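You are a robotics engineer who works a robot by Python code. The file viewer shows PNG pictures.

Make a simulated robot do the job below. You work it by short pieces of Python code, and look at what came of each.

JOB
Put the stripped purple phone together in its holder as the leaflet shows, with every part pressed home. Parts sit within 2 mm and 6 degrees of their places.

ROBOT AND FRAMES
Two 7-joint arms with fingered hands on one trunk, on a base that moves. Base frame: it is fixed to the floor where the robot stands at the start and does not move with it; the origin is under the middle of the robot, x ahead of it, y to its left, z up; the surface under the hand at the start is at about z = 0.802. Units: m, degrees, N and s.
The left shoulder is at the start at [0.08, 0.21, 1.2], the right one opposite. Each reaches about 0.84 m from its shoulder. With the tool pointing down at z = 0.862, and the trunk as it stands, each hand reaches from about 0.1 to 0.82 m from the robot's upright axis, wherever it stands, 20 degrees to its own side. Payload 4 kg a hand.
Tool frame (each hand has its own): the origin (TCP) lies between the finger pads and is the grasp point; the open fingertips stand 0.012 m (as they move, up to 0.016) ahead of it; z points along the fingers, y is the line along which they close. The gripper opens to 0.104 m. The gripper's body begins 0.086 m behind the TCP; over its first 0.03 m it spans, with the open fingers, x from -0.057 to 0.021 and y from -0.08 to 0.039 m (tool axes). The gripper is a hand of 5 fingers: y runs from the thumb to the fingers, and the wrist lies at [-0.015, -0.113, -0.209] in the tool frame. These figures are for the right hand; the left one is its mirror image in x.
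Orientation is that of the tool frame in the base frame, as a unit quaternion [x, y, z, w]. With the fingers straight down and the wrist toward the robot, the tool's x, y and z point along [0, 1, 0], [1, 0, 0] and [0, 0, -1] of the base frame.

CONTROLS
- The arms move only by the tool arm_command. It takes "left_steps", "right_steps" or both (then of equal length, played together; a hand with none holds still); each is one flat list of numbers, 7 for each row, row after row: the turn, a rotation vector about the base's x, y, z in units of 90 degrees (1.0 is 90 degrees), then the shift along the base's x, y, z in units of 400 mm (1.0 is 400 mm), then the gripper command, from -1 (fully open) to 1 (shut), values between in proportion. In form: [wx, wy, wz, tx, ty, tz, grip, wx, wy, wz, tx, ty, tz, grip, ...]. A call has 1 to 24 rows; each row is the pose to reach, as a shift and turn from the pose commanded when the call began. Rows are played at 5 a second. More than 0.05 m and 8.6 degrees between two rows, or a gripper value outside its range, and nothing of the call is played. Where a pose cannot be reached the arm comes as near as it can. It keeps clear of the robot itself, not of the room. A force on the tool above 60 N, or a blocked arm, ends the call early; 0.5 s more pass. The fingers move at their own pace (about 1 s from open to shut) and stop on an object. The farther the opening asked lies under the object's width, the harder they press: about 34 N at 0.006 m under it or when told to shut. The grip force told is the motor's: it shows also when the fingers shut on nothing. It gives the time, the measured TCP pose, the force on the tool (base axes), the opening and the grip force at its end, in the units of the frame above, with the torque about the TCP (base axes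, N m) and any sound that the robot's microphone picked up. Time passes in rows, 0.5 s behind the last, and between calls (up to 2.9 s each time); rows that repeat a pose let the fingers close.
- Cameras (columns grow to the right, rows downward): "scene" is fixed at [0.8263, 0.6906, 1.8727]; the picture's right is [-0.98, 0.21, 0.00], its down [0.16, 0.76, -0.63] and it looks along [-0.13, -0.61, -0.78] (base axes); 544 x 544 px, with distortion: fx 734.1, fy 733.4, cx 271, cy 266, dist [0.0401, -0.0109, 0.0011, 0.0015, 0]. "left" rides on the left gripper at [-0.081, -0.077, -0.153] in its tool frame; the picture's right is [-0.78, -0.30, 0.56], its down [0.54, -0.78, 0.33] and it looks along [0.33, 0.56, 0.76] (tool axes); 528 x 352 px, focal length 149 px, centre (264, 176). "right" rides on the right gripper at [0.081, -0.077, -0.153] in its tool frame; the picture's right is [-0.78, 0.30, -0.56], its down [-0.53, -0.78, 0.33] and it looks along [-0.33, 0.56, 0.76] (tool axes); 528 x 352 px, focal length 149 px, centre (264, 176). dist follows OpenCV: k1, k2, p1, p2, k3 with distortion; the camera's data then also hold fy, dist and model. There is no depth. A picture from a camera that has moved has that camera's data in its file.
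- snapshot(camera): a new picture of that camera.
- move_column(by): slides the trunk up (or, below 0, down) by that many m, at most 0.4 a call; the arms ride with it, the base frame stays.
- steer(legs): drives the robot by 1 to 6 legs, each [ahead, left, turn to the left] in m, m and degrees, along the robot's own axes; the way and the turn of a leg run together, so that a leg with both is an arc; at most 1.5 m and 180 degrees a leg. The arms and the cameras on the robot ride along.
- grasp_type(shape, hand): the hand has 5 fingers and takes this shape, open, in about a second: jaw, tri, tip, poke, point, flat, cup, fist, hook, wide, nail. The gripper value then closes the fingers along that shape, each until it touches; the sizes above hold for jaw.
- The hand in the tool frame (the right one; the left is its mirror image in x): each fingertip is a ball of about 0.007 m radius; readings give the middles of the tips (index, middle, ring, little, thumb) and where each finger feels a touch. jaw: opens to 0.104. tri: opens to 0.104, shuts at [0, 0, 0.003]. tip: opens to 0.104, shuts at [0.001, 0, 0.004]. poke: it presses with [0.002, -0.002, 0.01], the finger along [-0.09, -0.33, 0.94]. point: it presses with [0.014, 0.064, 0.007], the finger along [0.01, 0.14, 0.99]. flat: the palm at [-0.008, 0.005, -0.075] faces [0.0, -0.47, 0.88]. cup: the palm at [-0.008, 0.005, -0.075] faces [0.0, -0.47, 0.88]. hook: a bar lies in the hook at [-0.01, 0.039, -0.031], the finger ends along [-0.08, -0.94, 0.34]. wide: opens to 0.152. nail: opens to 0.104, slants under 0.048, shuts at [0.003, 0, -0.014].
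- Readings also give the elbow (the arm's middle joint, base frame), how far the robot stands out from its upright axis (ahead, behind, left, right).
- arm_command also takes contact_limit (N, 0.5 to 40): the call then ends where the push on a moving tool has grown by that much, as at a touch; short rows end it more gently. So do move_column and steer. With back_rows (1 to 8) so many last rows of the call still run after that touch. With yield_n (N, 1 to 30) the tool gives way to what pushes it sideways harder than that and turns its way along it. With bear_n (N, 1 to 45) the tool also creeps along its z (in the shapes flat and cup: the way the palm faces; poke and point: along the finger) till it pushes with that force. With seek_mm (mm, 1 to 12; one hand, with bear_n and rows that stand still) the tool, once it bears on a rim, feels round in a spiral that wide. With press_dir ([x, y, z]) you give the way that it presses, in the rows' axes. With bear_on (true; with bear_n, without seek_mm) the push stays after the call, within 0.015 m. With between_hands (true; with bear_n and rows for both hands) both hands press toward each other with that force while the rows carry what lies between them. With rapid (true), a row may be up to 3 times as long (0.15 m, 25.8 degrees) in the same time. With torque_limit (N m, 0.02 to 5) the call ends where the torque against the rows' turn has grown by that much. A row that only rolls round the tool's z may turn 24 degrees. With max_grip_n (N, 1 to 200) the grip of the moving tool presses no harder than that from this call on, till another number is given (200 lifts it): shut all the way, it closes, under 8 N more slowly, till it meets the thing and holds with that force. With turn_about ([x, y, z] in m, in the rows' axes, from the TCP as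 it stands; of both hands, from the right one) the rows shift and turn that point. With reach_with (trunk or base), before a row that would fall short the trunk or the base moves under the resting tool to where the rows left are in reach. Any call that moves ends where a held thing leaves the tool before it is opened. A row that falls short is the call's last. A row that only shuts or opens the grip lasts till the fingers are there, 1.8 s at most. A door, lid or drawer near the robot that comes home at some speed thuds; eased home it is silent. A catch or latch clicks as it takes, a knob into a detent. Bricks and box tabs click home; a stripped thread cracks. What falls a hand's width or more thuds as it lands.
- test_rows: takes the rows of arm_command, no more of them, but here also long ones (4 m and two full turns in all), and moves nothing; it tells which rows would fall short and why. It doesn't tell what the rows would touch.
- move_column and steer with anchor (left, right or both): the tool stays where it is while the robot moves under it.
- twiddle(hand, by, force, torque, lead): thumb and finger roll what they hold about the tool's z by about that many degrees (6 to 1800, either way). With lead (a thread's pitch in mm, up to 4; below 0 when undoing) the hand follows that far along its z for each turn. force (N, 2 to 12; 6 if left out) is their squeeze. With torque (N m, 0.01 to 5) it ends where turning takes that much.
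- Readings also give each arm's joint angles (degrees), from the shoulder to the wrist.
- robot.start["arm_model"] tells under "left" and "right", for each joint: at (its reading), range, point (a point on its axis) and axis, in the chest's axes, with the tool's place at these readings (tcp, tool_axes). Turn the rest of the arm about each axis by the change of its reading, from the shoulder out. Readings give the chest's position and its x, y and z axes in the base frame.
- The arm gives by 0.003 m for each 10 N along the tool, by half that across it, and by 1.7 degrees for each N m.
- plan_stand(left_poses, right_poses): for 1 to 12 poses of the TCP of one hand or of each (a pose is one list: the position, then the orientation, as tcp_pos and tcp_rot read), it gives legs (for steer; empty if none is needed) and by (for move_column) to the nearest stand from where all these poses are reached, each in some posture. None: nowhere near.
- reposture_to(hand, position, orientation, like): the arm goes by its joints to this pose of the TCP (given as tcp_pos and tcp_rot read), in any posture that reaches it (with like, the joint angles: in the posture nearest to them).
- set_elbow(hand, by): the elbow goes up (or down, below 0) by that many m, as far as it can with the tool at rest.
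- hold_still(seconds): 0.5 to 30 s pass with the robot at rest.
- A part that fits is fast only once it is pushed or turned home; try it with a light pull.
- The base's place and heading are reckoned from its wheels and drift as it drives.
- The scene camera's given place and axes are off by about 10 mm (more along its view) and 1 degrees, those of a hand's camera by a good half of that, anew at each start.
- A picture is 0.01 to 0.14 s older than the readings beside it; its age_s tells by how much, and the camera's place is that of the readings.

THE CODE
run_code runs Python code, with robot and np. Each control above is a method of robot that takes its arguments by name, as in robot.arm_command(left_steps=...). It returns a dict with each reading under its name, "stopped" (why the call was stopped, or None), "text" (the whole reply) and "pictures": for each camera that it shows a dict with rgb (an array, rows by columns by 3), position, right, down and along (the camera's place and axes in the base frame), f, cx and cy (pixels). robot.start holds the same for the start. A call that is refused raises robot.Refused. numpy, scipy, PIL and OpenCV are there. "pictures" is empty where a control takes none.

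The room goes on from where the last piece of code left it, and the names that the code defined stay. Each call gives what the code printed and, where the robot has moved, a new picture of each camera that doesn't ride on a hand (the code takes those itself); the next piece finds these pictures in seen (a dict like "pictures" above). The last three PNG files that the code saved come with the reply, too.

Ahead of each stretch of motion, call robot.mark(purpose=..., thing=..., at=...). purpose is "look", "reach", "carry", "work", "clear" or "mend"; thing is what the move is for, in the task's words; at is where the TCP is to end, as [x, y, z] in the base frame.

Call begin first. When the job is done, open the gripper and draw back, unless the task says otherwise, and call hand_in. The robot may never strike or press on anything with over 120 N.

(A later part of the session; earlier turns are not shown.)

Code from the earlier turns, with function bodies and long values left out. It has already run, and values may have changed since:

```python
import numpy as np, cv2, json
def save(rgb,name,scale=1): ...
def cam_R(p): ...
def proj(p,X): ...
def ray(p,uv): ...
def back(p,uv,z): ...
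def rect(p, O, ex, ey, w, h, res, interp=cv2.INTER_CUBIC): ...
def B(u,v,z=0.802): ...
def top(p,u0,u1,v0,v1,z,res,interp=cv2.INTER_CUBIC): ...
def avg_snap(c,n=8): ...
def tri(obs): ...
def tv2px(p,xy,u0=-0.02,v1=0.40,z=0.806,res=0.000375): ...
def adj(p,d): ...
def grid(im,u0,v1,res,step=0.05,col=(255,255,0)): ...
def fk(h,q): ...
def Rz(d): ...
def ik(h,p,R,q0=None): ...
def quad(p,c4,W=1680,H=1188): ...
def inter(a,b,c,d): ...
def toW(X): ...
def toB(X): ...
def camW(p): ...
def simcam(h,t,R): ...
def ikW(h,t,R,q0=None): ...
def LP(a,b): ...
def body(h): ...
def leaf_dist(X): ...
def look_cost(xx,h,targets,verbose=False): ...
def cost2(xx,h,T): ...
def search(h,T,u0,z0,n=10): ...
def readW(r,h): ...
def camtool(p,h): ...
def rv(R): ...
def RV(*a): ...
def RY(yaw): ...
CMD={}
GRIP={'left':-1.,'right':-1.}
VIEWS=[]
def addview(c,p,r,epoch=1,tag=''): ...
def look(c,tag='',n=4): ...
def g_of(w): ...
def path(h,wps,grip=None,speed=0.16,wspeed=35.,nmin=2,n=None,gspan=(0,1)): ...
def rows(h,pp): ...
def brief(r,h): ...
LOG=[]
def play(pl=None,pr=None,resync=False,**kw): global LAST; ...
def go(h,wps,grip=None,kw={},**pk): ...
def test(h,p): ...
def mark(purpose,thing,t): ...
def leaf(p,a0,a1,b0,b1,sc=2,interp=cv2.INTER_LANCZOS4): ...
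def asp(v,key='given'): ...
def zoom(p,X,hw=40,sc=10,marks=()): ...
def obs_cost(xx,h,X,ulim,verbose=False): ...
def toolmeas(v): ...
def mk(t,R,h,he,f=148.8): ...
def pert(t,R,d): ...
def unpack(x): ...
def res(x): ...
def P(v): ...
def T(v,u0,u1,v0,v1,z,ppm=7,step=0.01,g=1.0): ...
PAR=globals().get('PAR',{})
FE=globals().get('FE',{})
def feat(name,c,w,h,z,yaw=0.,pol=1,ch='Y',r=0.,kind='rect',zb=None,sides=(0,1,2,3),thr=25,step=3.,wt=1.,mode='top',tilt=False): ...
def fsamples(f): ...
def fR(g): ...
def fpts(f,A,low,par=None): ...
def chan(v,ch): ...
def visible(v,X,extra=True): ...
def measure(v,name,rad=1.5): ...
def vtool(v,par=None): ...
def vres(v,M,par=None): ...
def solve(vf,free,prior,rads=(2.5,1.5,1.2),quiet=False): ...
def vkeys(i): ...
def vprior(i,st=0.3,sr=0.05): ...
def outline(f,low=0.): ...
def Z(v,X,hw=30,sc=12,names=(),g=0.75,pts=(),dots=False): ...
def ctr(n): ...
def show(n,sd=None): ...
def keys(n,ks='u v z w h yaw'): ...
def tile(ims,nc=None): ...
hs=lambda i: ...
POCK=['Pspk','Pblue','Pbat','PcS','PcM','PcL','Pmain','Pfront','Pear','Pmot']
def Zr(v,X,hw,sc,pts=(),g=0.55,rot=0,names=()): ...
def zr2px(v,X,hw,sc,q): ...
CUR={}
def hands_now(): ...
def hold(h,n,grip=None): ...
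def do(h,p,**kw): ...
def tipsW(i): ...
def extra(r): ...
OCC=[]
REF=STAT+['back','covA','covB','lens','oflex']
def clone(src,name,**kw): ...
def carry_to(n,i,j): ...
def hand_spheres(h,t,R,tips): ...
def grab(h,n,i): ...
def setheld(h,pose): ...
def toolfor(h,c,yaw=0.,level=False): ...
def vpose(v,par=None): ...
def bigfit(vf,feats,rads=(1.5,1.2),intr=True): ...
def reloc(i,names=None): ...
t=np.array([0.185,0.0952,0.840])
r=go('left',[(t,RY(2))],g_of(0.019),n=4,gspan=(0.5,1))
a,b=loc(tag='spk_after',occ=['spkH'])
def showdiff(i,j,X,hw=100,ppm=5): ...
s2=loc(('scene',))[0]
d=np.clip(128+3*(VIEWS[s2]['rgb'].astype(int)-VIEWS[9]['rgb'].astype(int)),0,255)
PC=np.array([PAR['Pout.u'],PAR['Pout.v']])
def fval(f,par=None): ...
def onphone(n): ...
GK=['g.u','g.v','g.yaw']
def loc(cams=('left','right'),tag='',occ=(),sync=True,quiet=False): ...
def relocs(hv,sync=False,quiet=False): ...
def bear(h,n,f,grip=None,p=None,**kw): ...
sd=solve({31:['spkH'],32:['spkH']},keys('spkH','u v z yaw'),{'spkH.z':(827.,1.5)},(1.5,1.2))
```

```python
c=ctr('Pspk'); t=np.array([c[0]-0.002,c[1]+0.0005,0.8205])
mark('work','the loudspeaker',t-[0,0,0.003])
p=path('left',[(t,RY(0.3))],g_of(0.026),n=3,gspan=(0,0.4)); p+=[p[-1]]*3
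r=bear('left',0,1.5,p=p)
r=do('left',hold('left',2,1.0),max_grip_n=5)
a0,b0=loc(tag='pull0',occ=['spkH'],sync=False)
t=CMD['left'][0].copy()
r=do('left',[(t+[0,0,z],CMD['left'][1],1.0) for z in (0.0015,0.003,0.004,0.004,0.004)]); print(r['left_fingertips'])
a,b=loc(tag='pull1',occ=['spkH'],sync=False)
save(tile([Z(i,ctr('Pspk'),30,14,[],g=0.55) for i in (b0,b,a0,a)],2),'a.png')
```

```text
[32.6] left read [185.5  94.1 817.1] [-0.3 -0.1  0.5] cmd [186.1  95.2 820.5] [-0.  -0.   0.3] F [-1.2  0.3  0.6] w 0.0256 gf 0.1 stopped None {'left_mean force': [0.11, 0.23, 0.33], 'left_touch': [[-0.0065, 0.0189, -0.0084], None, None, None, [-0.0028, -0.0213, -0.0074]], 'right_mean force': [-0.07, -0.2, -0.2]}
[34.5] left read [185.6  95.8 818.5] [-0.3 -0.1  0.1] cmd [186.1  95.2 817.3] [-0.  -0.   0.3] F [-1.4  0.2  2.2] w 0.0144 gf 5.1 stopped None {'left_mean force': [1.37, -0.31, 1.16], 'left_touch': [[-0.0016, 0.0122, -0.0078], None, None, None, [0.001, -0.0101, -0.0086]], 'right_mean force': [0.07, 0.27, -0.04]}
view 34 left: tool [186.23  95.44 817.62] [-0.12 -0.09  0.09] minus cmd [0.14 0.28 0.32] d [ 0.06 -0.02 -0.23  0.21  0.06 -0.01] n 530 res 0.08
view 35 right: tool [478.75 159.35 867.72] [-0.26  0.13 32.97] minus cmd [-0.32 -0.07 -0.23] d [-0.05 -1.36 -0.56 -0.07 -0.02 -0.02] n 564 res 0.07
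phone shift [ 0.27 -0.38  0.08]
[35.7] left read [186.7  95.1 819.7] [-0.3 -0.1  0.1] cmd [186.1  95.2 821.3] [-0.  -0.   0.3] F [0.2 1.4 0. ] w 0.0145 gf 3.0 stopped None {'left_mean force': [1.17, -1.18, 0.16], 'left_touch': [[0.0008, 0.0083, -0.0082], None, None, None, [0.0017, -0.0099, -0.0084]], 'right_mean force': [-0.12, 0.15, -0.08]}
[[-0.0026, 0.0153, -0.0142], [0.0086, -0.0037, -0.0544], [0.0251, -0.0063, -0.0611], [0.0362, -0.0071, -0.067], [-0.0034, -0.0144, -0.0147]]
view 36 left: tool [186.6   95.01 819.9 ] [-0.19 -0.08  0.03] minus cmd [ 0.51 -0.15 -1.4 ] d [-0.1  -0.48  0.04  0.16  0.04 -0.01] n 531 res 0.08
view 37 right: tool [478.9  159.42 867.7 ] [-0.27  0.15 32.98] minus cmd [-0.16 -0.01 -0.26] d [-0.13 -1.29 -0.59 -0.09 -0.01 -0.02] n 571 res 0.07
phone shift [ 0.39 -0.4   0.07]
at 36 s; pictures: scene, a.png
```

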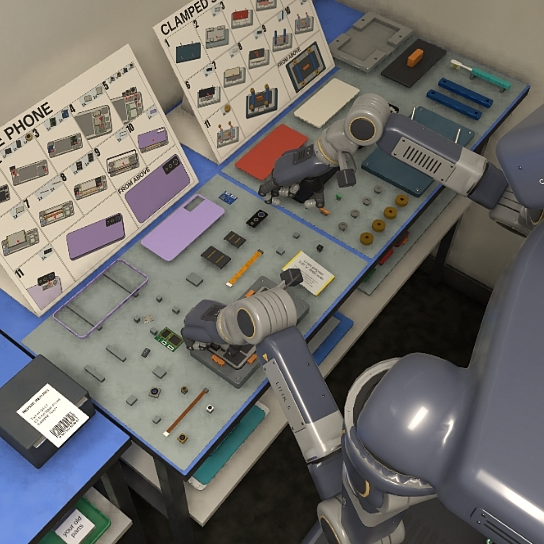

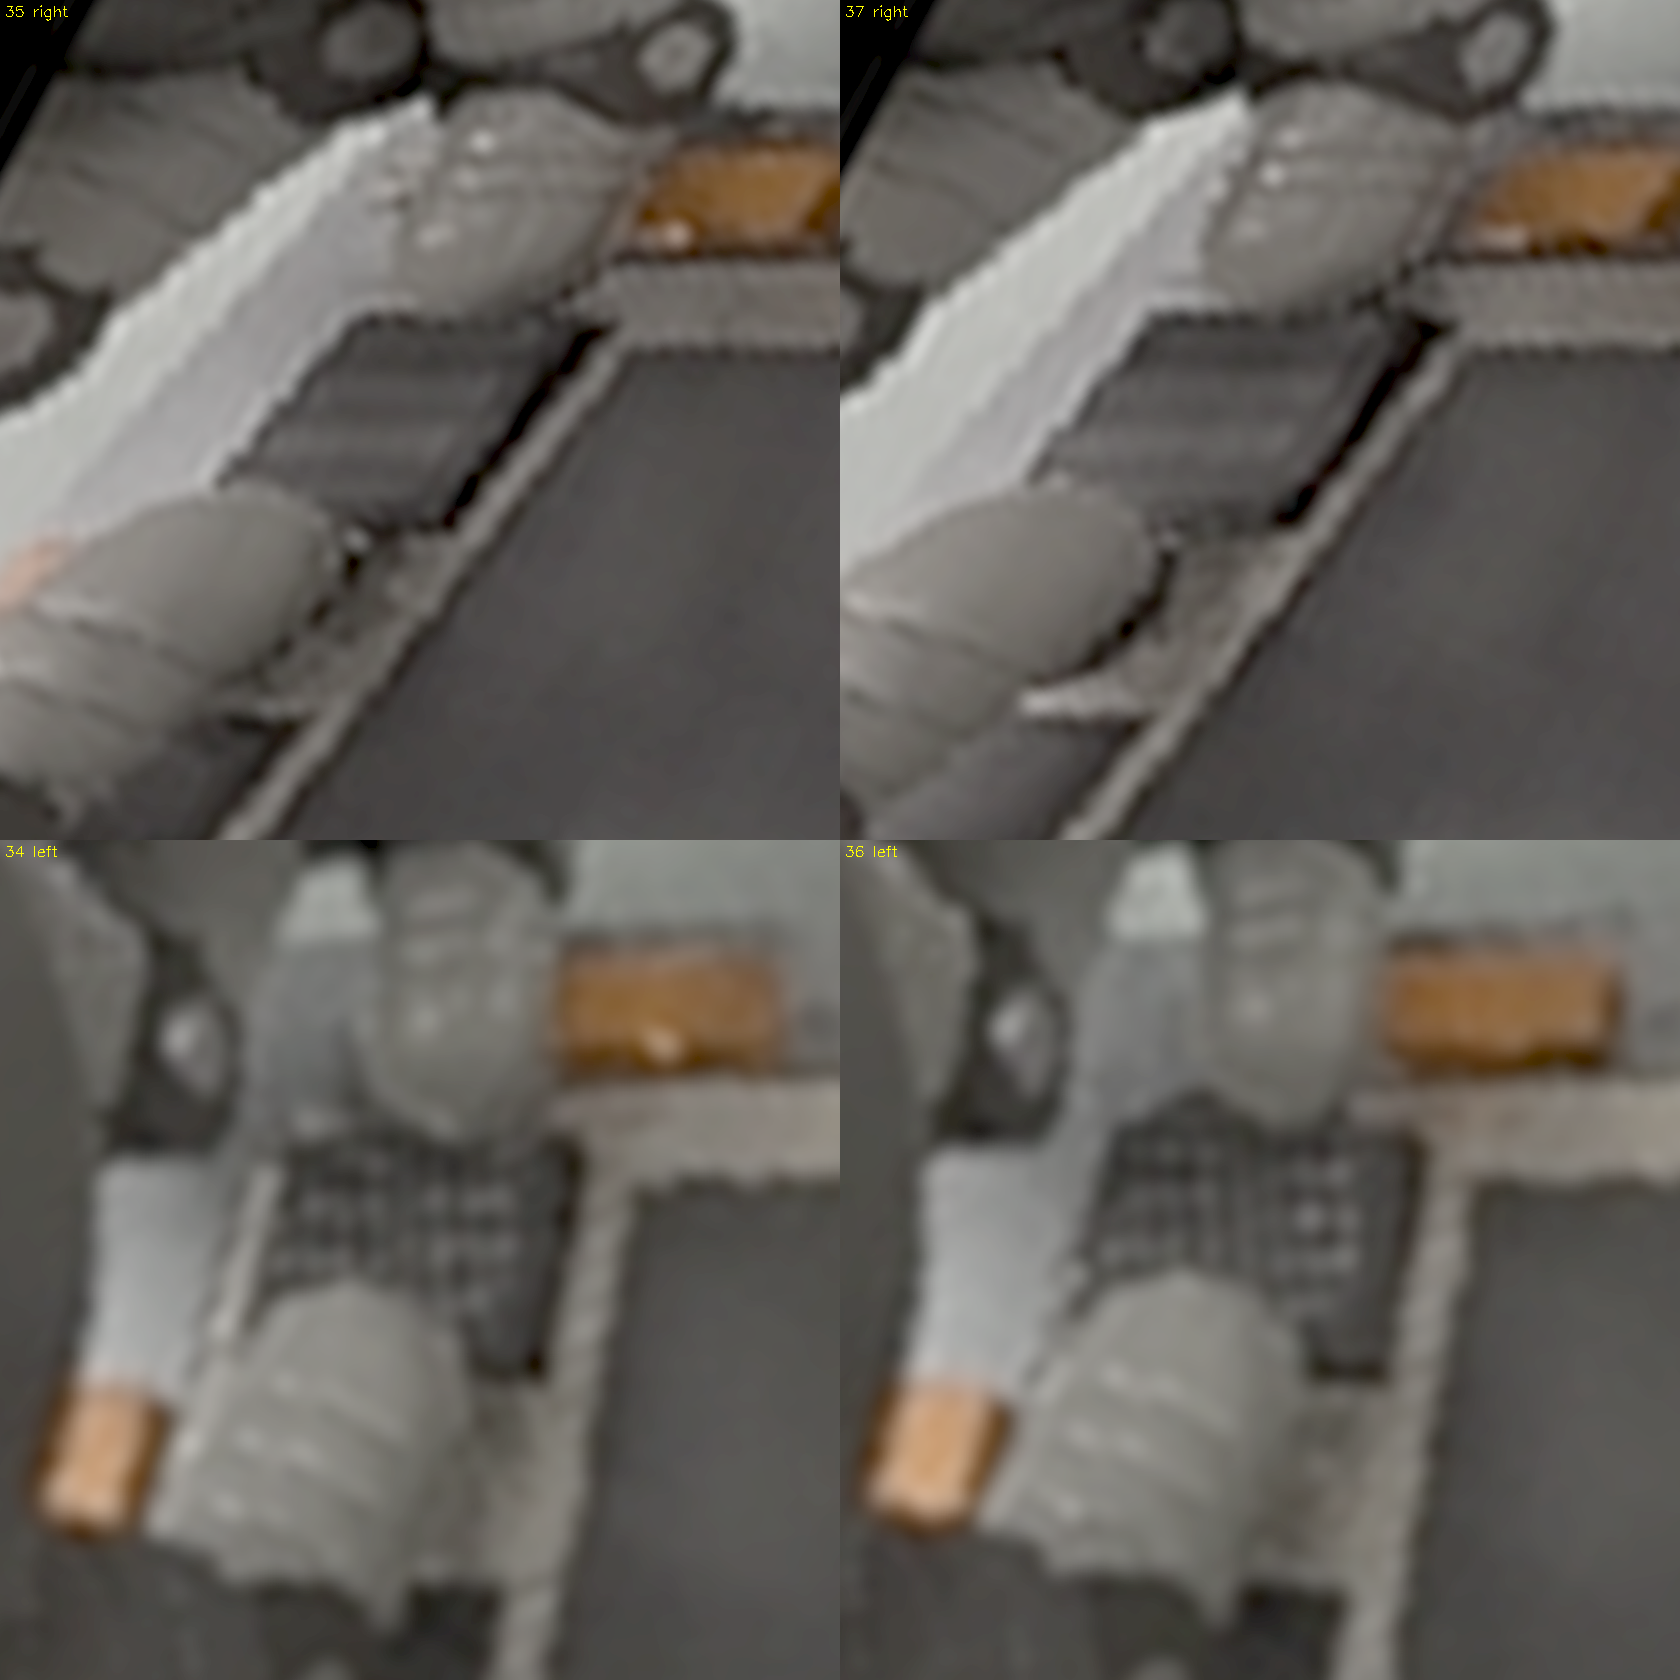

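```python
onphone('spkH')
PAR['spkH.u']=PAR['Pspk.u']; PAR['spkH.v']=PAR['Pspk.v']; PAR['spkH.yaw']=PAR['ph.yaw']
FE['spkH'].update(sides=(2,),step=1.5)
for i in (24,26,32,35,37):
    if 'g' in VIEWS[i]: PAR.update(dict(zip(GK,VIEWS[i]['g'])))
    else: PAR.update(dict(zip(GK,VIEWS[26]['g'])))
    PAR['spkH.z']=827.
    solve({i:['spkH']},keys('spkH','z'),{},(2,1.2),quiet=True); print(i,round(PAR['spkH.z'],2),len(VIEWS[i]['M']['spkH']['w']))
sd=solve({36:REF,37:REF},GK+['g.z'],{},(1.5,)); print({k:round(PAR[k],2) for k in GK+['g.z']}); PAR['g.z']=0.
print(LOG[-1]['text'][:600])
```

```text
24 827.65 10
26 826.65 11
32 826.61 12
35 826.48 9
37 829.41 9
fit {36: (532, 0.08), 37: (576, 0.07)}
{'g.u': np.float64(0.39), 'g.v': np.float64(-0.41), 'g.yaw': np.float64(0.07), 'g.z': np.float64(0.0)}
time: 35.7
left_tcp_pos: [0.7617, 0.0504, 0.8197]
left_tcp_rot: [0.937, 0.351, -0.002, -0.002]
left_wrist_force: [0.8, -1.2, 0.0]
left_mean force: [1.17, -1.18, 0.16]
left_moment: [0.01, -0.02, -0.01]
left_gripper_width: 0.0145
left_gripper_force: 3.0
left_shape: nail
left_fingertips: [[-0.0026, 0.0153, -0.0142], [0.0086, -0.0037, -0.0544], [0.0251, -0.0063, -0.0611], [0.0362, -0.0071, -0.067], [-0.0034, -0.0144, -0.0147]]
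left_touch: [[0.0008, 0.0083, -0.0082], -, -, -, [0.0017, -0.0099, -0.0084]]
left_joint angles: [-33.6, 9.5, 9.1, 102.4, -16.0, -77.8, 23.0]
left_elbow: [0.623, 0.4101, 0.89
at 36 s; pictures: none, as the robot has not moved
```

```python
R=RY(0.1); t=np.array([0.1861,0.0957,0.8175])
mark('mend','the loudspeaker',t)
p=[(t+[0,0,0.002],R,1.0),(t,R,1.0),(t,R,1.0),(t,R,g_of(0.025)),(t+[0,0,0.004],R,g_of(0.025)),(t+[0,0,0.009],R,g_of(0.025))]
r=do('left',p)
a,b=loc(tag='spk_rel2',occ=['spkH'])
solve({b:['spkH']},keys('spkH','z'),{},(2,1.2),quiet=True); print('z',round(PAR['spkH.z'],2))
save(tile([Z(i,ctr('Pspk'),22,19,['Pspk'],g=0.55) for i in (a,b)],2),'a.png')
```

```text
[38.0] left read [186.   95.7 824. ] [-0.3 -0.1  0.1] cmd [186.1  95.7 826.5] [0.  0.  0.1] F [ 0.4 -0.6  0.1] w 0.0251 gf 0.0 stopped None {}
view 38 left: tool [186.16  95.53 824.76] [-0.18 -0.09  0.04] minus cmd [ 0.06 -0.17 -1.74] d [-0.34  0.22  1.21  0.15  0.05 -0.02] n 540 res 0.08
view 39 right: tool [478.96 159.36 867.69] [-0.28  0.14 32.98] minus cmd [-0.1  -0.06 -0.27] d [-0.08 -1.27 -0.65 -0.1  -0.02 -0.02] n 601 res 0.07
phone shift [ 0.39 -0.38  0.07]
z 829.41
at 38 s; pictures: scene, a.png
```

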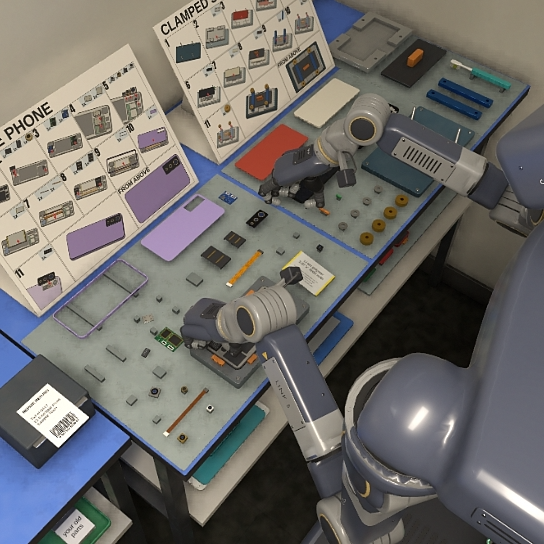

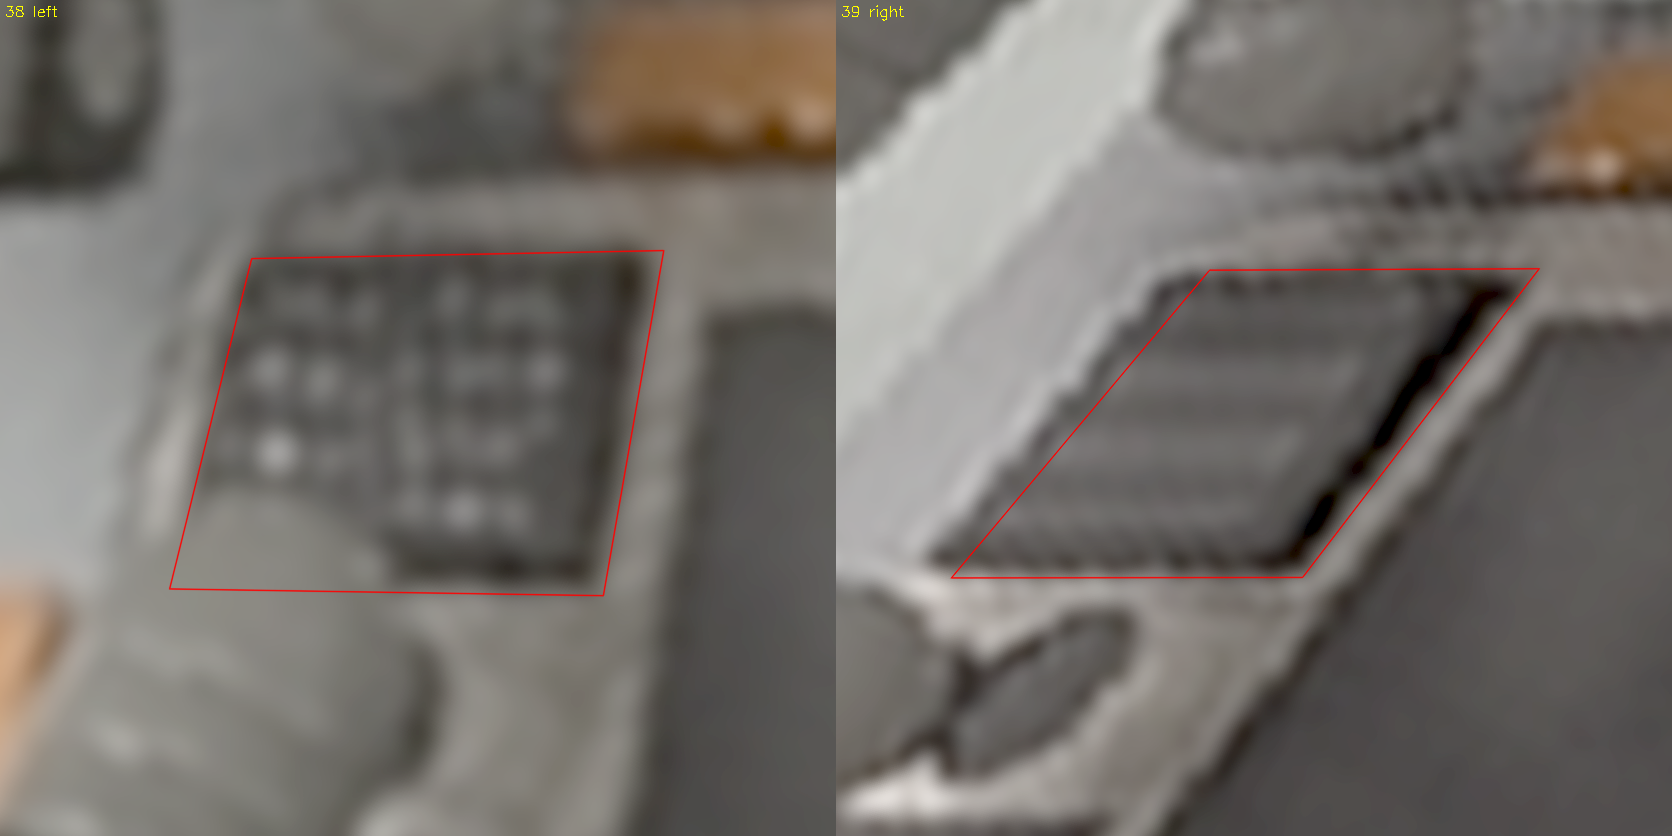

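```python
def zof(n,i,z0,sides=(2,)):
    f=FE[n]; sv=f['sides']; f['sides']=sides; PAR[f['k']['z']]=z0; VIEWS[i].setdefault('M',{}).pop(n,None)
    solve({i:[n]},keys(n,'z'),{},(2,1.2),quiet=True); f['sides']=sv
    print('z of',n,'in',i,round(PAR[f['k']['z']],2),'n',len(VIEWS[i]['M'][n]['w']) if n in VIEWS[i]['M'] else 0)
zof('spkH',39,827.)
c=ctr('Pspk'); t=np.array([c[0]-0.0045,c[1]-0.0005,0.8225]); R=RY(0.1)
mark('work','the loudspeaker',t-[0,0,0.004])
p=path('left',[(t,R)],1.0,n=3); p+=[p[-1]]
r=do('left',p)
r=bear('left',8,30); extra(r); print(r['left_fingertips'])
t=np.array([c[0]-0.002,c[1]+0.0005,0.826])
r=go('left',[(t,R)],g_of(0.026),n=4,gspan=(0.6,1))
a,b=loc(tag='spk_after2',occ=['spkH']); zof('spkH',b,827.)
save(tile([Z(i,ctr('Pspk'),22,19,['Pspk'],g=0.55) for i in (a,b)],2),'a.png')
```

```text
z of spkH in 39 826.52 n 11
[39.3] left read [183.9  93.6 823. ] [-0.3 -0.1  0.1] cmd [183.7  94.  822.5] [-0.  -0.   0.1] F [ 0.2 -0.8  0.2] w 0.0 gf 0.0 stopped None {}
[41.1] left read [183.6  97.1 817.3] [ 1.4 -0.6  0.2] cmd [183.7  94.  822.5] [-0.  -0.   0.1] F [-3.3 -2.1 28.8] w 0.0009 gf 4.8 stopped None {'left_mean force': [2.16, 2.54, 21.31], 'left_touch': [[-0.0057, 0.0032, -0.0113], None, None, None, [-0.002, -0.0066, -0.0113]], 'right_mean force': [-0.07, -0.03, 0.02]}
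   left_mean force: [2.16, 2.54, 21.31] | left_touch: [[-0.0057, 0.0032, -0.0113], -, -, -, [-0.002, -0.0066, -0.0113]] | right_mean force: [-0.07, -0.03, 0.02]
[[-0.0055, 0.0027, -0.0163], [0.0081, -0.0016, -0.0559], [0.025, -0.0059, -0.0644], [0.0373, -0.0069, -0.0689], [-0.0031, -0.0086, -0.0169]]
[42.4] left read [186.3  95.5 823. ] [-0.1 -0.1  0.2] cmd [186.2  95.  826. ] [ 0.  -0.   0.1] F [-0.1 -0.4 -0.5] w 0.0265 gf 0.0 stopped None {}
view 40 left: tool [187.12  95.82 822.81] [-0.04  0.02  0.08] minus cmd [ 0.87  0.77 -3.19] d [ 0.37 -0.08  0.06  0.12  0.04  0.02] n 524 res 0.08
view 41 right: tool [479.2  159.27 868.13] [-0.26  0.14 32.95] minus cmd [ 0.23 -0.09  0.45] d [-0.54 -0.99 -0.02 -0.09 -0.01 -0.04] n 581 res 0.07
phone shift [ 0.39 -0.34  0.02]
z of spkH in 41 826.55 n 12
at 42 s; pictures: scene, a.png
```

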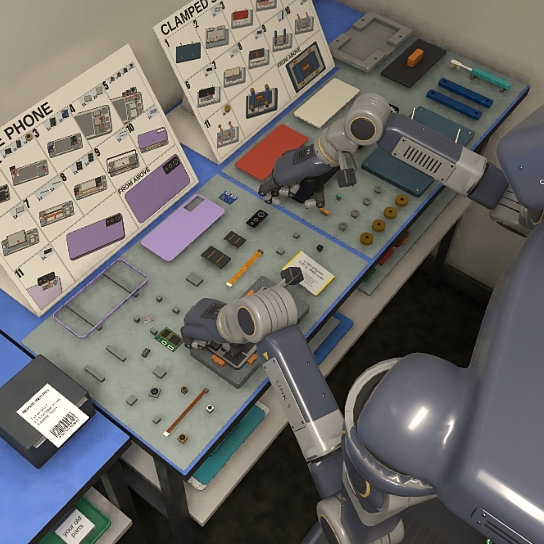

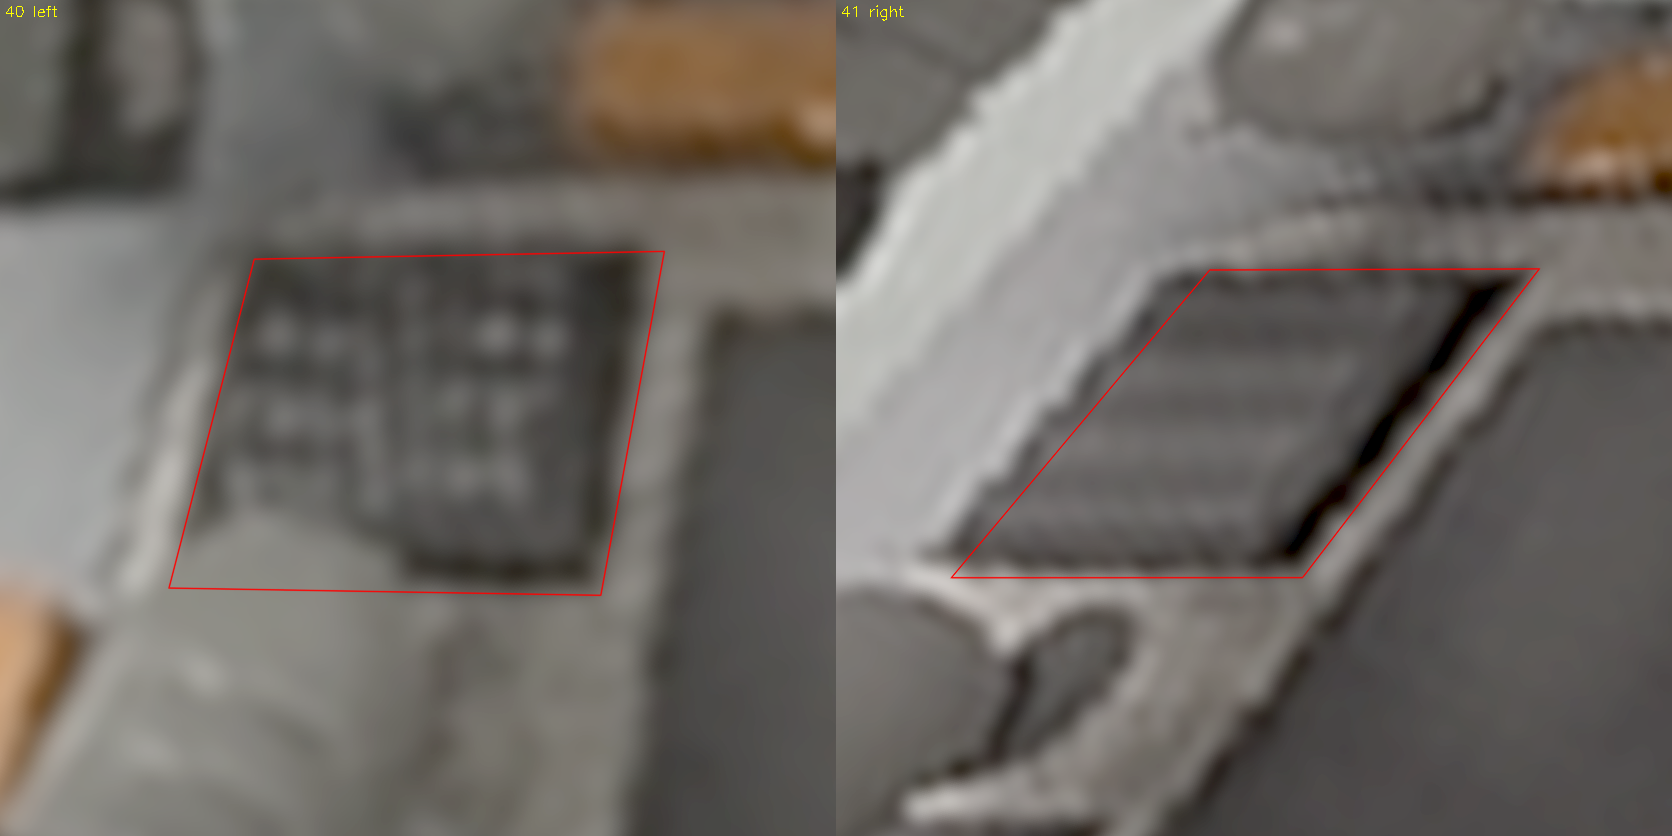

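```python
c=ctr('Pspk'); t=np.array([c[0]-0.0022,c[1]+0.0006,0.8185])
mark('work','the loudspeaker',t)
p=path('left',[(t,RY(0.1))],n=2); p+=[p[-1]]*3
r=bear('left',0,1.5,p=p)
r=do('left',hold('left',2,1.0),max_grip_n=5)
a,b=loc(tag='pull0',occ=['spkH'],sync=False,quiet=True); zof('spkH',b,826.6); print(vtool(VIEWS[a])[0]*1000)
for k in range(6):
    t=CMD['left'][0]+[0,0,0.0008]
    r=do('left',[(t,CMD['left'][1],1.0)]*3)
    a,b=loc(tag='pull',occ=['spkH'],sync=False,quiet=True); zof('spkH',b,PAR['spkH.z']); print(vtool(VIEWS[a])[0]*1000,r['left_fingertips'][0],r['left_fingertips'][4])
    if r['left_mean force'][2]<-1.2 or PAR['spkH.z']>827.15: break
save(tile([Z(i,ctr('Pspk'),22,19,['Pspk'],g=0.55) for i in (a,b)],2),'a.png')
```

```text
[43.7] left read [184.8  95.8 817.7] [-0.3 -0.   0.2] cmd [186.1  95.2 818.5] [-0.   0.   0.1] F [-0.3 -0.2  2. ] w 0.0264 gf 0.0 stopped None {'left_mean force': [0.19, -0.07, 0.9], 'left_touch': [None, None, None, None, [-0.0018, -0.0214, -0.007]], 'right_mean force': [0.0, -0.02, 0.03]}
[45.2] left read [184.5  95.8 817.7] [-0.3 -0.   0.2] cmd [184.5  95.8 817.7] [-0.   0.   0.1] F [ 0.2 -0.5  1.1] w 0.0162 gf 4.9 stopped stopped in row 2 (left hand): the held thing left the tool; the commanded pose is now the measured one {'left_mean force': [1.21, -0.45, 2.41], 'left_touch': [[0.0006, 0.0083, -0.0094], None, None, None, [0.0009, -0.01, -0.0075]], 'right_mean force': [0.17, 0.09, -0.13], 'stopped in row 2 (left hand)': 'the held thing left the tool; the commanded pose is now the measured one'}
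z of spkH in 43 826.51 n 9
[185.49454774  96.15033231 816.76538335]
[45.9] left read [184.1  96.  818.2] [-0.3 -0.   0.2] cmd [184.5  95.8 818.5] [-0.   0.   0.1] F [-0.5 -0.5  1.2] w 0.0139 gf 4.4 stopped None {'left_mean force': [0.35, 0.34, 1.24], 'left_touch': [[-0.0001, 0.0087, -0.0074], None, None, None, [0.0004, -0.01, -0.0085]], 'right_mean force': [0.32, -0.03, 0.12]}
z of spkH in 45 826.46 n 9
[185.14942396  96.41734069 817.30842349] [-0.003, 0.014, -0.0139] [-0.0022, -0.0161, -0.0157]
[46.6] left read [185.   96.9 817.7] [-0.3 -0.   0.2] cmd [184.5  95.8 819.3] [-0.   0.   0.1] F [-1.2  0.5  0.4] w 0.0135 gf 5.1 stopped None {'left_mean force': [-0.49, 0.18, 0.02], 'left_touch': [[0.0011, 0.0084, -0.0086], None, None, None, [0.0007, -0.0096, -0.0081]], 'right_mean force': [-0.2, -0.13, -0.2]}
z of spkH in 47 827.04 n 9
[185.01992602  96.68375833 817.81098929] [-0.003, 0.014, -0.0139] [-0.0022, -0.0161, -0.0157]
[47.4] left read [185.5  96.5 819. ] [-0.3 -0.   0.2] cmd [184.5  95.8 820.1] [-0.   0.   0.1] F [-0.4 -0.   0.1] w 0.0143 gf 3.0 stopped None {'left_mean force': [0.4, -0.2, 0.12], 'left_touch': [[0.0006, 0.009, -0.0084], None, None, None, [0.0008, -0.0098, -0.0081]], 'right_mean force': [-0.36, 0.24, 0.18]}
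z of spkH in 49 828.35 n 10
[184.8752876   96.99727959 818.41001827] [-0.003, 0.014, -0.0139] [-0.0012, -0.0164, -0.0141]
at 47 s; pictures: scene, a.png
```

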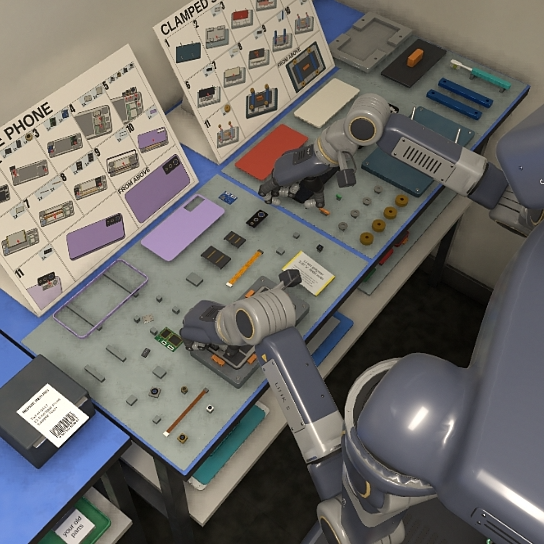

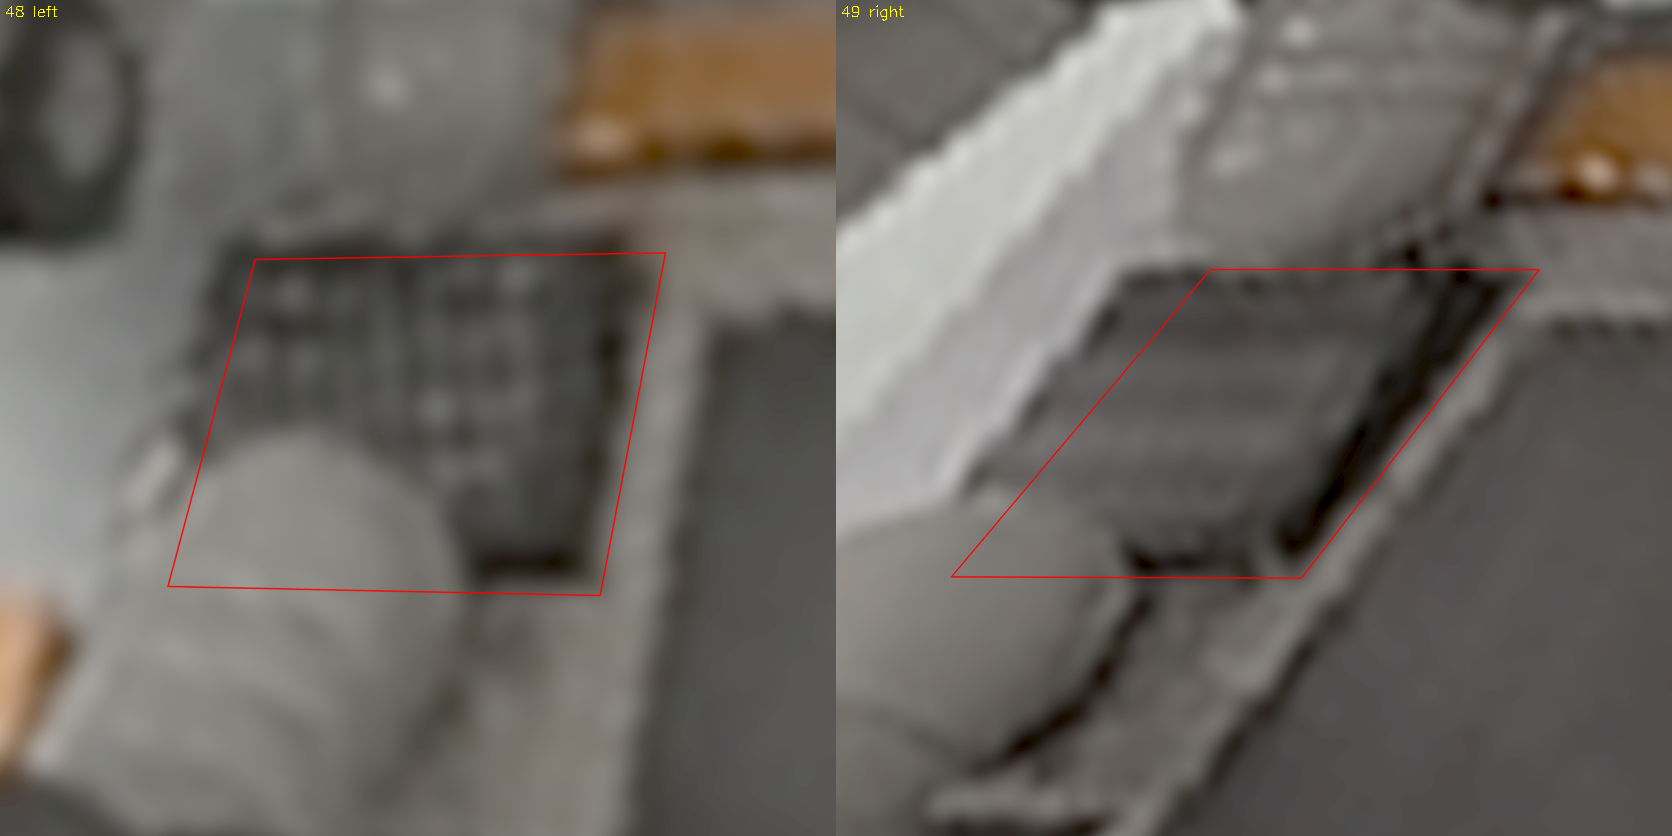

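```python
R=RY(0.1); c=ctr('Pspk'); t=np.array([0.1855,0.0955,0.8172])
mark('mend','the loudspeaker',t)
p=[(t+[0,0,0.001],R,1.0),(t,R,1.0),(t,R,g_of(0.025)),(t+[0,0,0.004],R,g_of(0.025)),(t+[0,0,0.009],R,g_of(0.025))]
r=do('left',p)
a,b=loc(tag='spk_rel3',occ=['spkH']); zof('spkH',b,826.6)
im=[Z(i,ctr('Pspk'),22,12,['Pspk'],g=0.55) for i in (a,b)]
save(tile(im),'a.png')
feat('ear',(109.5,185),16,9,805,12,pol=-1,mode='sil',zb=3,thr=12,step=2)
feat('mot',(94.5,85.5),10,10,813,0,pol=1,ch='RB',kind='circ',mode='back',zb=3,thr=12,step=2)
sd=solve({i:['ear'] for i in (0,4,5,7,8,11)},keys('ear','u v z w h yaw t'),{'ear.t':(3,1),'ear.w':(16,.3),'ear.h':(9,.3)},(2,1.5,1.2)); show('ear',sd)
save(tile([Z(i,ctr('ear'),16,16,['ear']) for i in (0,4,5,7,8,11)],3),'b.png')
save(tile([Zr(i,ctr('mot'),16,16,names=['mot'],g=0.7) for i in (0,4,5,7,13,19)],3),'c.png')
```

```text
[49.5] left read [186.7  95.9 824.5] [-0.3 -0.   0.2] cmd [185.5  95.5 826.2] [0.  0.  0.1] F [0.5 1.  0.9] w 0.0257 gf 0.1 stopped None {}
view 50 left: tool [186.56  95.73 824.39] [-0.    0.07  0.1 ] minus cmd [ 1.06  0.23 -1.81] d [ 0.11 -0.3   0.26  0.18  0.04 -0.01] n 540 res 0.08
view 51 right: tool [478.99 159.32 867.69] [-0.26  0.15 32.98] minus cmd [-0.21  0.04 -0.44] d [-0.6  -0.97  0.   -0.08 -0.01 -0.02] n 585 res 0.07
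phone shift [ 0.39 -0.44  0.02]
z of spkH in 51 826.55 n 12
fit {0: (22, 0.05), 4: (22, 0.12), 5: (20, 0.04), 7: (3, 0.05), 8: (22, 0.1), 11: (9, 0.14)}
ear u=109.65±0.19 v=184.89±0.15 w=16.04±0.24 h=9.18±0.22 z=805.70±0.25 yaw=13.03±1.47 t=3.09±0.33
at 49 s; pictures: scene, a.png, b.png, c.png
```

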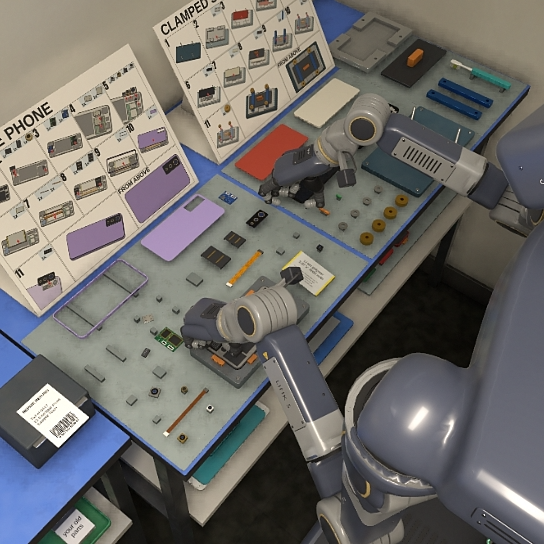

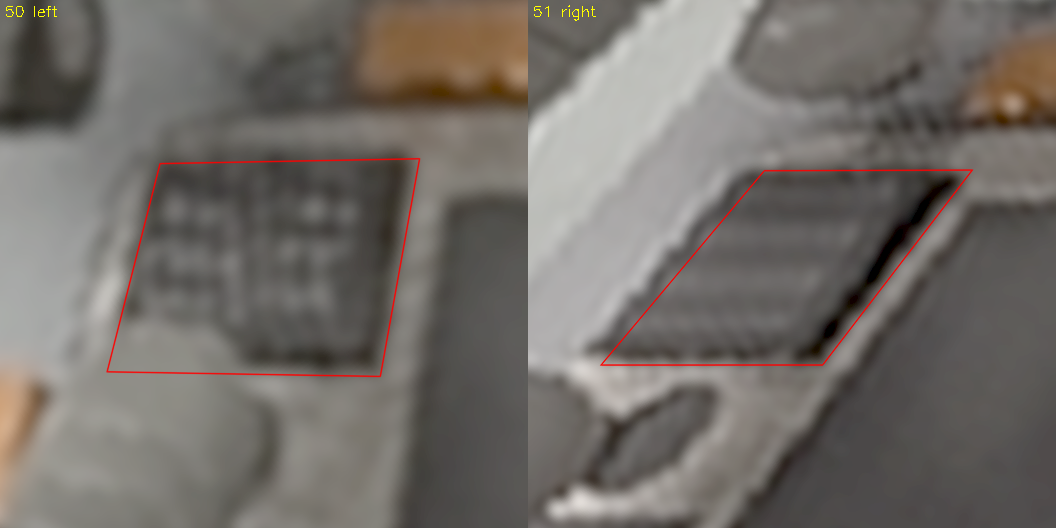

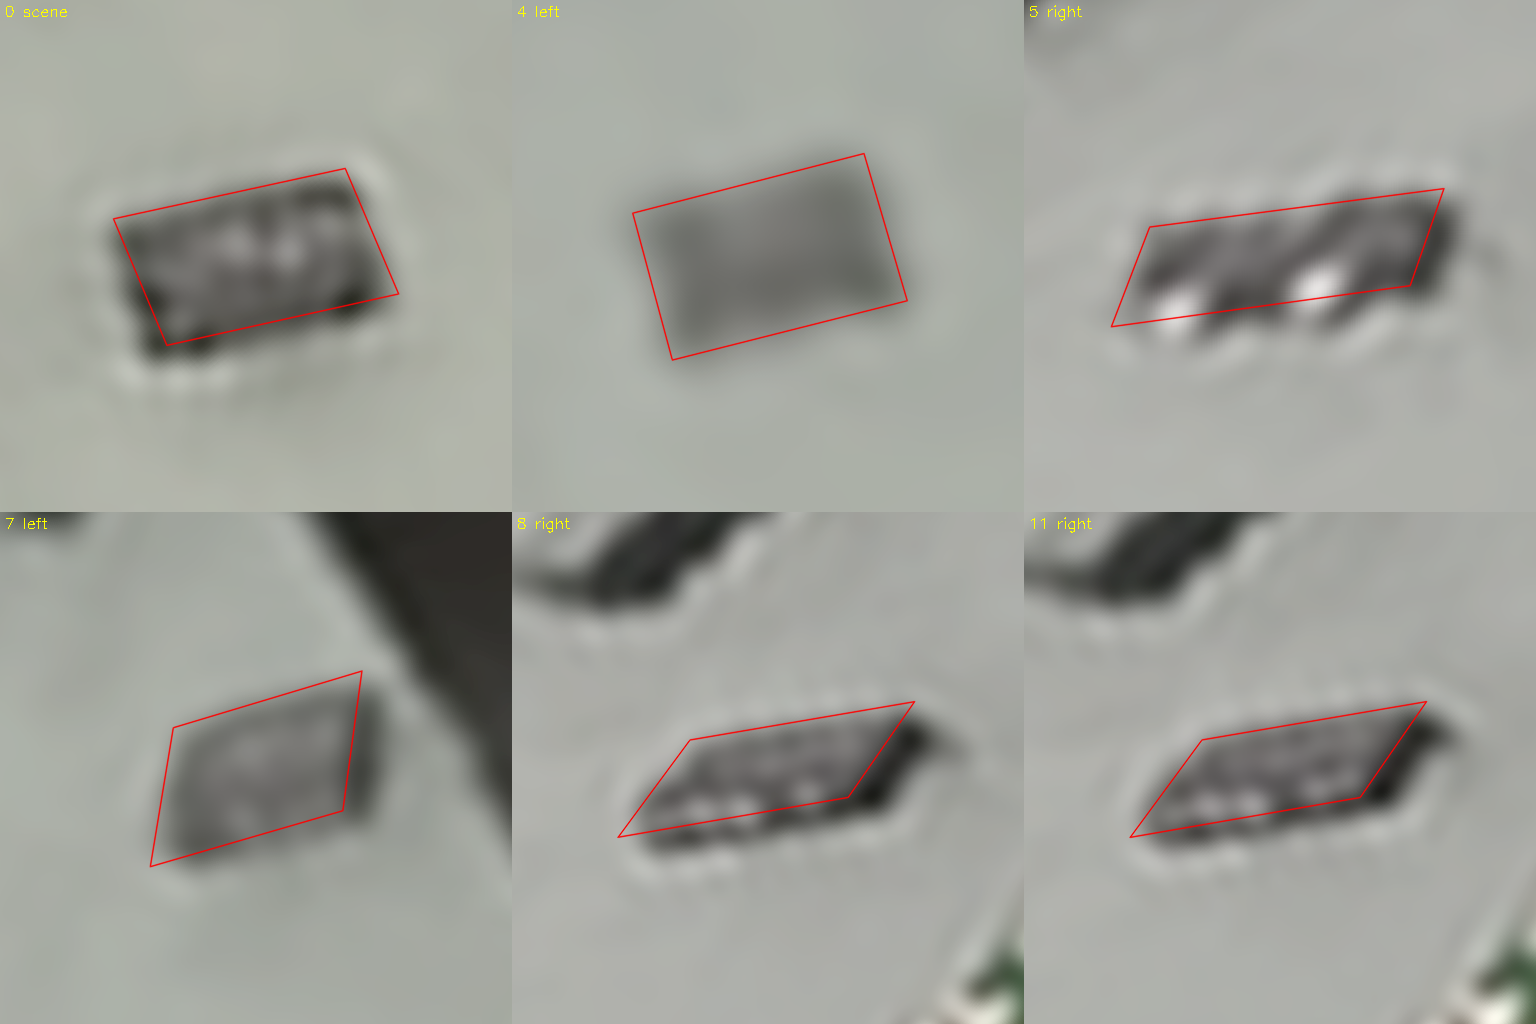

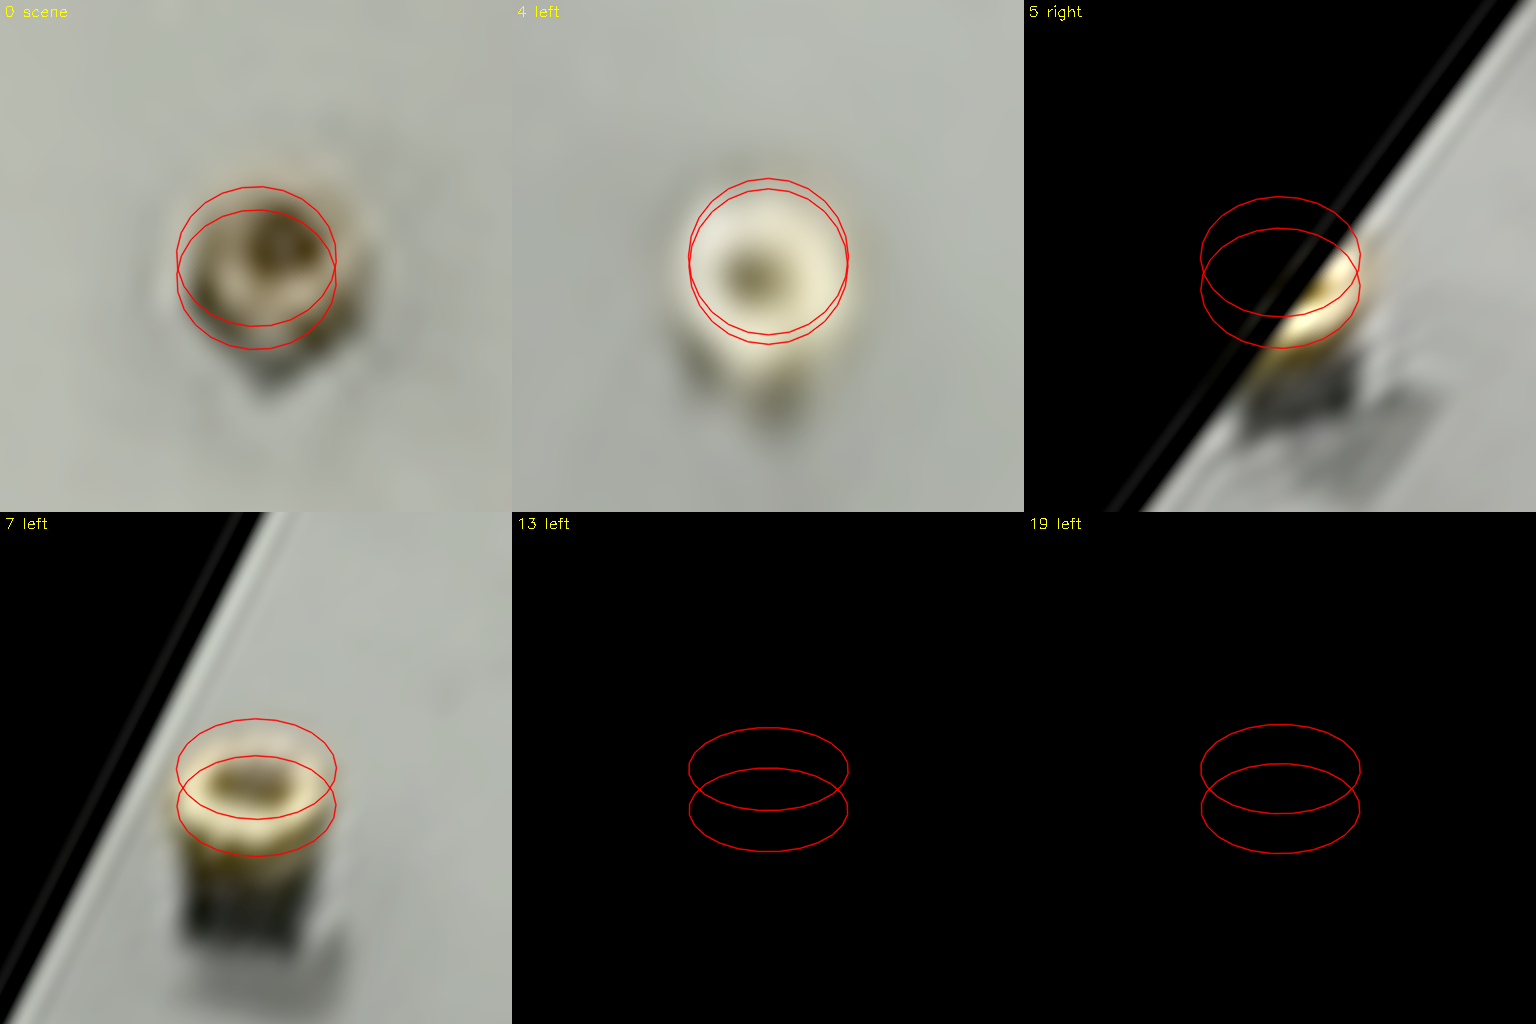

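```python
NAILZ=0.0068   # nail tips stand this far above the TCP
def pinchoff(h,w):  # middle of the pinch in the tool frame
    return np.array([-0.0022 if h=='left' else 0.0022,-0.0008,0])
def press(h,c,thing,F=10,yaw=None,n=5,pre=0.003,mk_=True):
    """press with the shut nail tips at point c (top surface)"""
    R=CMD[h][1] if yaw is None else RY(yaw)
    off=np.array([-0.004 if h=='left' else 0.004,0.001,0]); t=np.asarray(c)-R@off-[0,0,NAILZ-pre]
    if mk_: mark('work',thing,t-[0,0,pre])
    p=path(h,[(t,R)],1.0,nmin=3,speed=0.08)
    if GRIP[h]<0.9: p+=[p[-1]]
    do(h,p); r=bear(h,n,F); return r
def tool_at(h,c,yaw,z,w=0):
    R=RY(yaw); t=np.asarray(c,float)-R@pinchoff(h,w); t[2]=z; return t,R
r=press('left',ctr('Pspk')+[0,0,0.0026],'the loudspeaker',12)
OCC=['spkH']; FE['spkH'].update(sides=(0,1,2,3),step=3)
t,R=tool_at('left',ctr('ear'),-77,0.812)
mark('reach','the earpiece',t)
t0=CMD['left'][0]
r=go('left',[(np.r_[t0[:2],0.832],CMD['left'][1]),(np.r_[(t0[:2]+t[:2])/2,0.845],RY(-40)),(t,R)],g_of(0.027),gspan=(0.3,0.8),wspeed=38)
a,b=loc(tag='ear_hover')
for i in (a,b): VIEWS[i].get('M',{}).pop('ear',None)
sd=solve({i:['ear'] for i in (0,4,5,8,a,b)},keys('ear','u v z yaw t'),{'ear.t':(3.2,0.5)},(1.5,1.2)); show('ear',sd)
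tp=tipsW(a); pts=[(tp[0],.007),(tp[4],.007)]
save(tile([Zr(i,ctr('ear'),30,14,pts,names=['ear']) for i in (a,b)]),'a.png'); save(VIEWS[a]['rgb'],'b.png',3)
```

```text
[50.8] left read [184.2  93.1 823. ] [-0.3 -0.   0.2] cmd [184.3  93.5 822.8] [-0.   0.1  0.1] F [ 0.3 -0.7  0.6] w 0.0008 gf 0.1 stopped None {}
[52.3] left read [184.   96.4 818.3] [ 0.5 -0.3  0.3] cmd [184.3  93.5 822.8] [-0.   0.1  0.1] F [-2.6  1.1 13.4] w 0.0 gf 4.8 stopped None {'left_mean force': [1.36, 0.02, 8.67], 'left_touch': [[-0.0065, 0.003, -0.0104], None, None, None, None], 'right_mean force': [0.0, -0.03, 0.3]}
[56.0] left read [108.5 187.8 811.3] [ -0.4  -0.3 -76.8] cmd [109.9 187.2 812. ] [  0.   0. -77.] F [-0.3  0.6  0.1] w 0.0278 gf 0.0 stopped None {}
view 52 left: tool [112.5  188.11 811.22] [ -0.25  -0.27 -76.96] minus cmd [ 2.57  0.89 -0.78] d [ 3.36  1.12 -0.05  0.06 -0.08  0.03] n 604 res 0.1
view 53 right: tool [478.66 159.39 867.74] [-0.29  0.13 32.98] minus cmd [-0.33  0.07  0.05] d [-0.35 -0.5  -0.51 -0.1  -0.03 -0.02] n 624 res 0.07
phone shift [ 0.37 -0.41  0.03]
fit {0: (22, 0.11), 4: (22, 0.15), 5: (21, 0.13), 8: (22, 0.09), 52: (21, 0.17), 53: (20, 0.09)}
ear u=109.76±0.12 v=184.63±0.12 w=16.04 h=9.18 z=805.76±0.17 yaw=12.08±1.18 t=3.23±0.20
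at 56 s; pictures: scene, a.png, b.png
```

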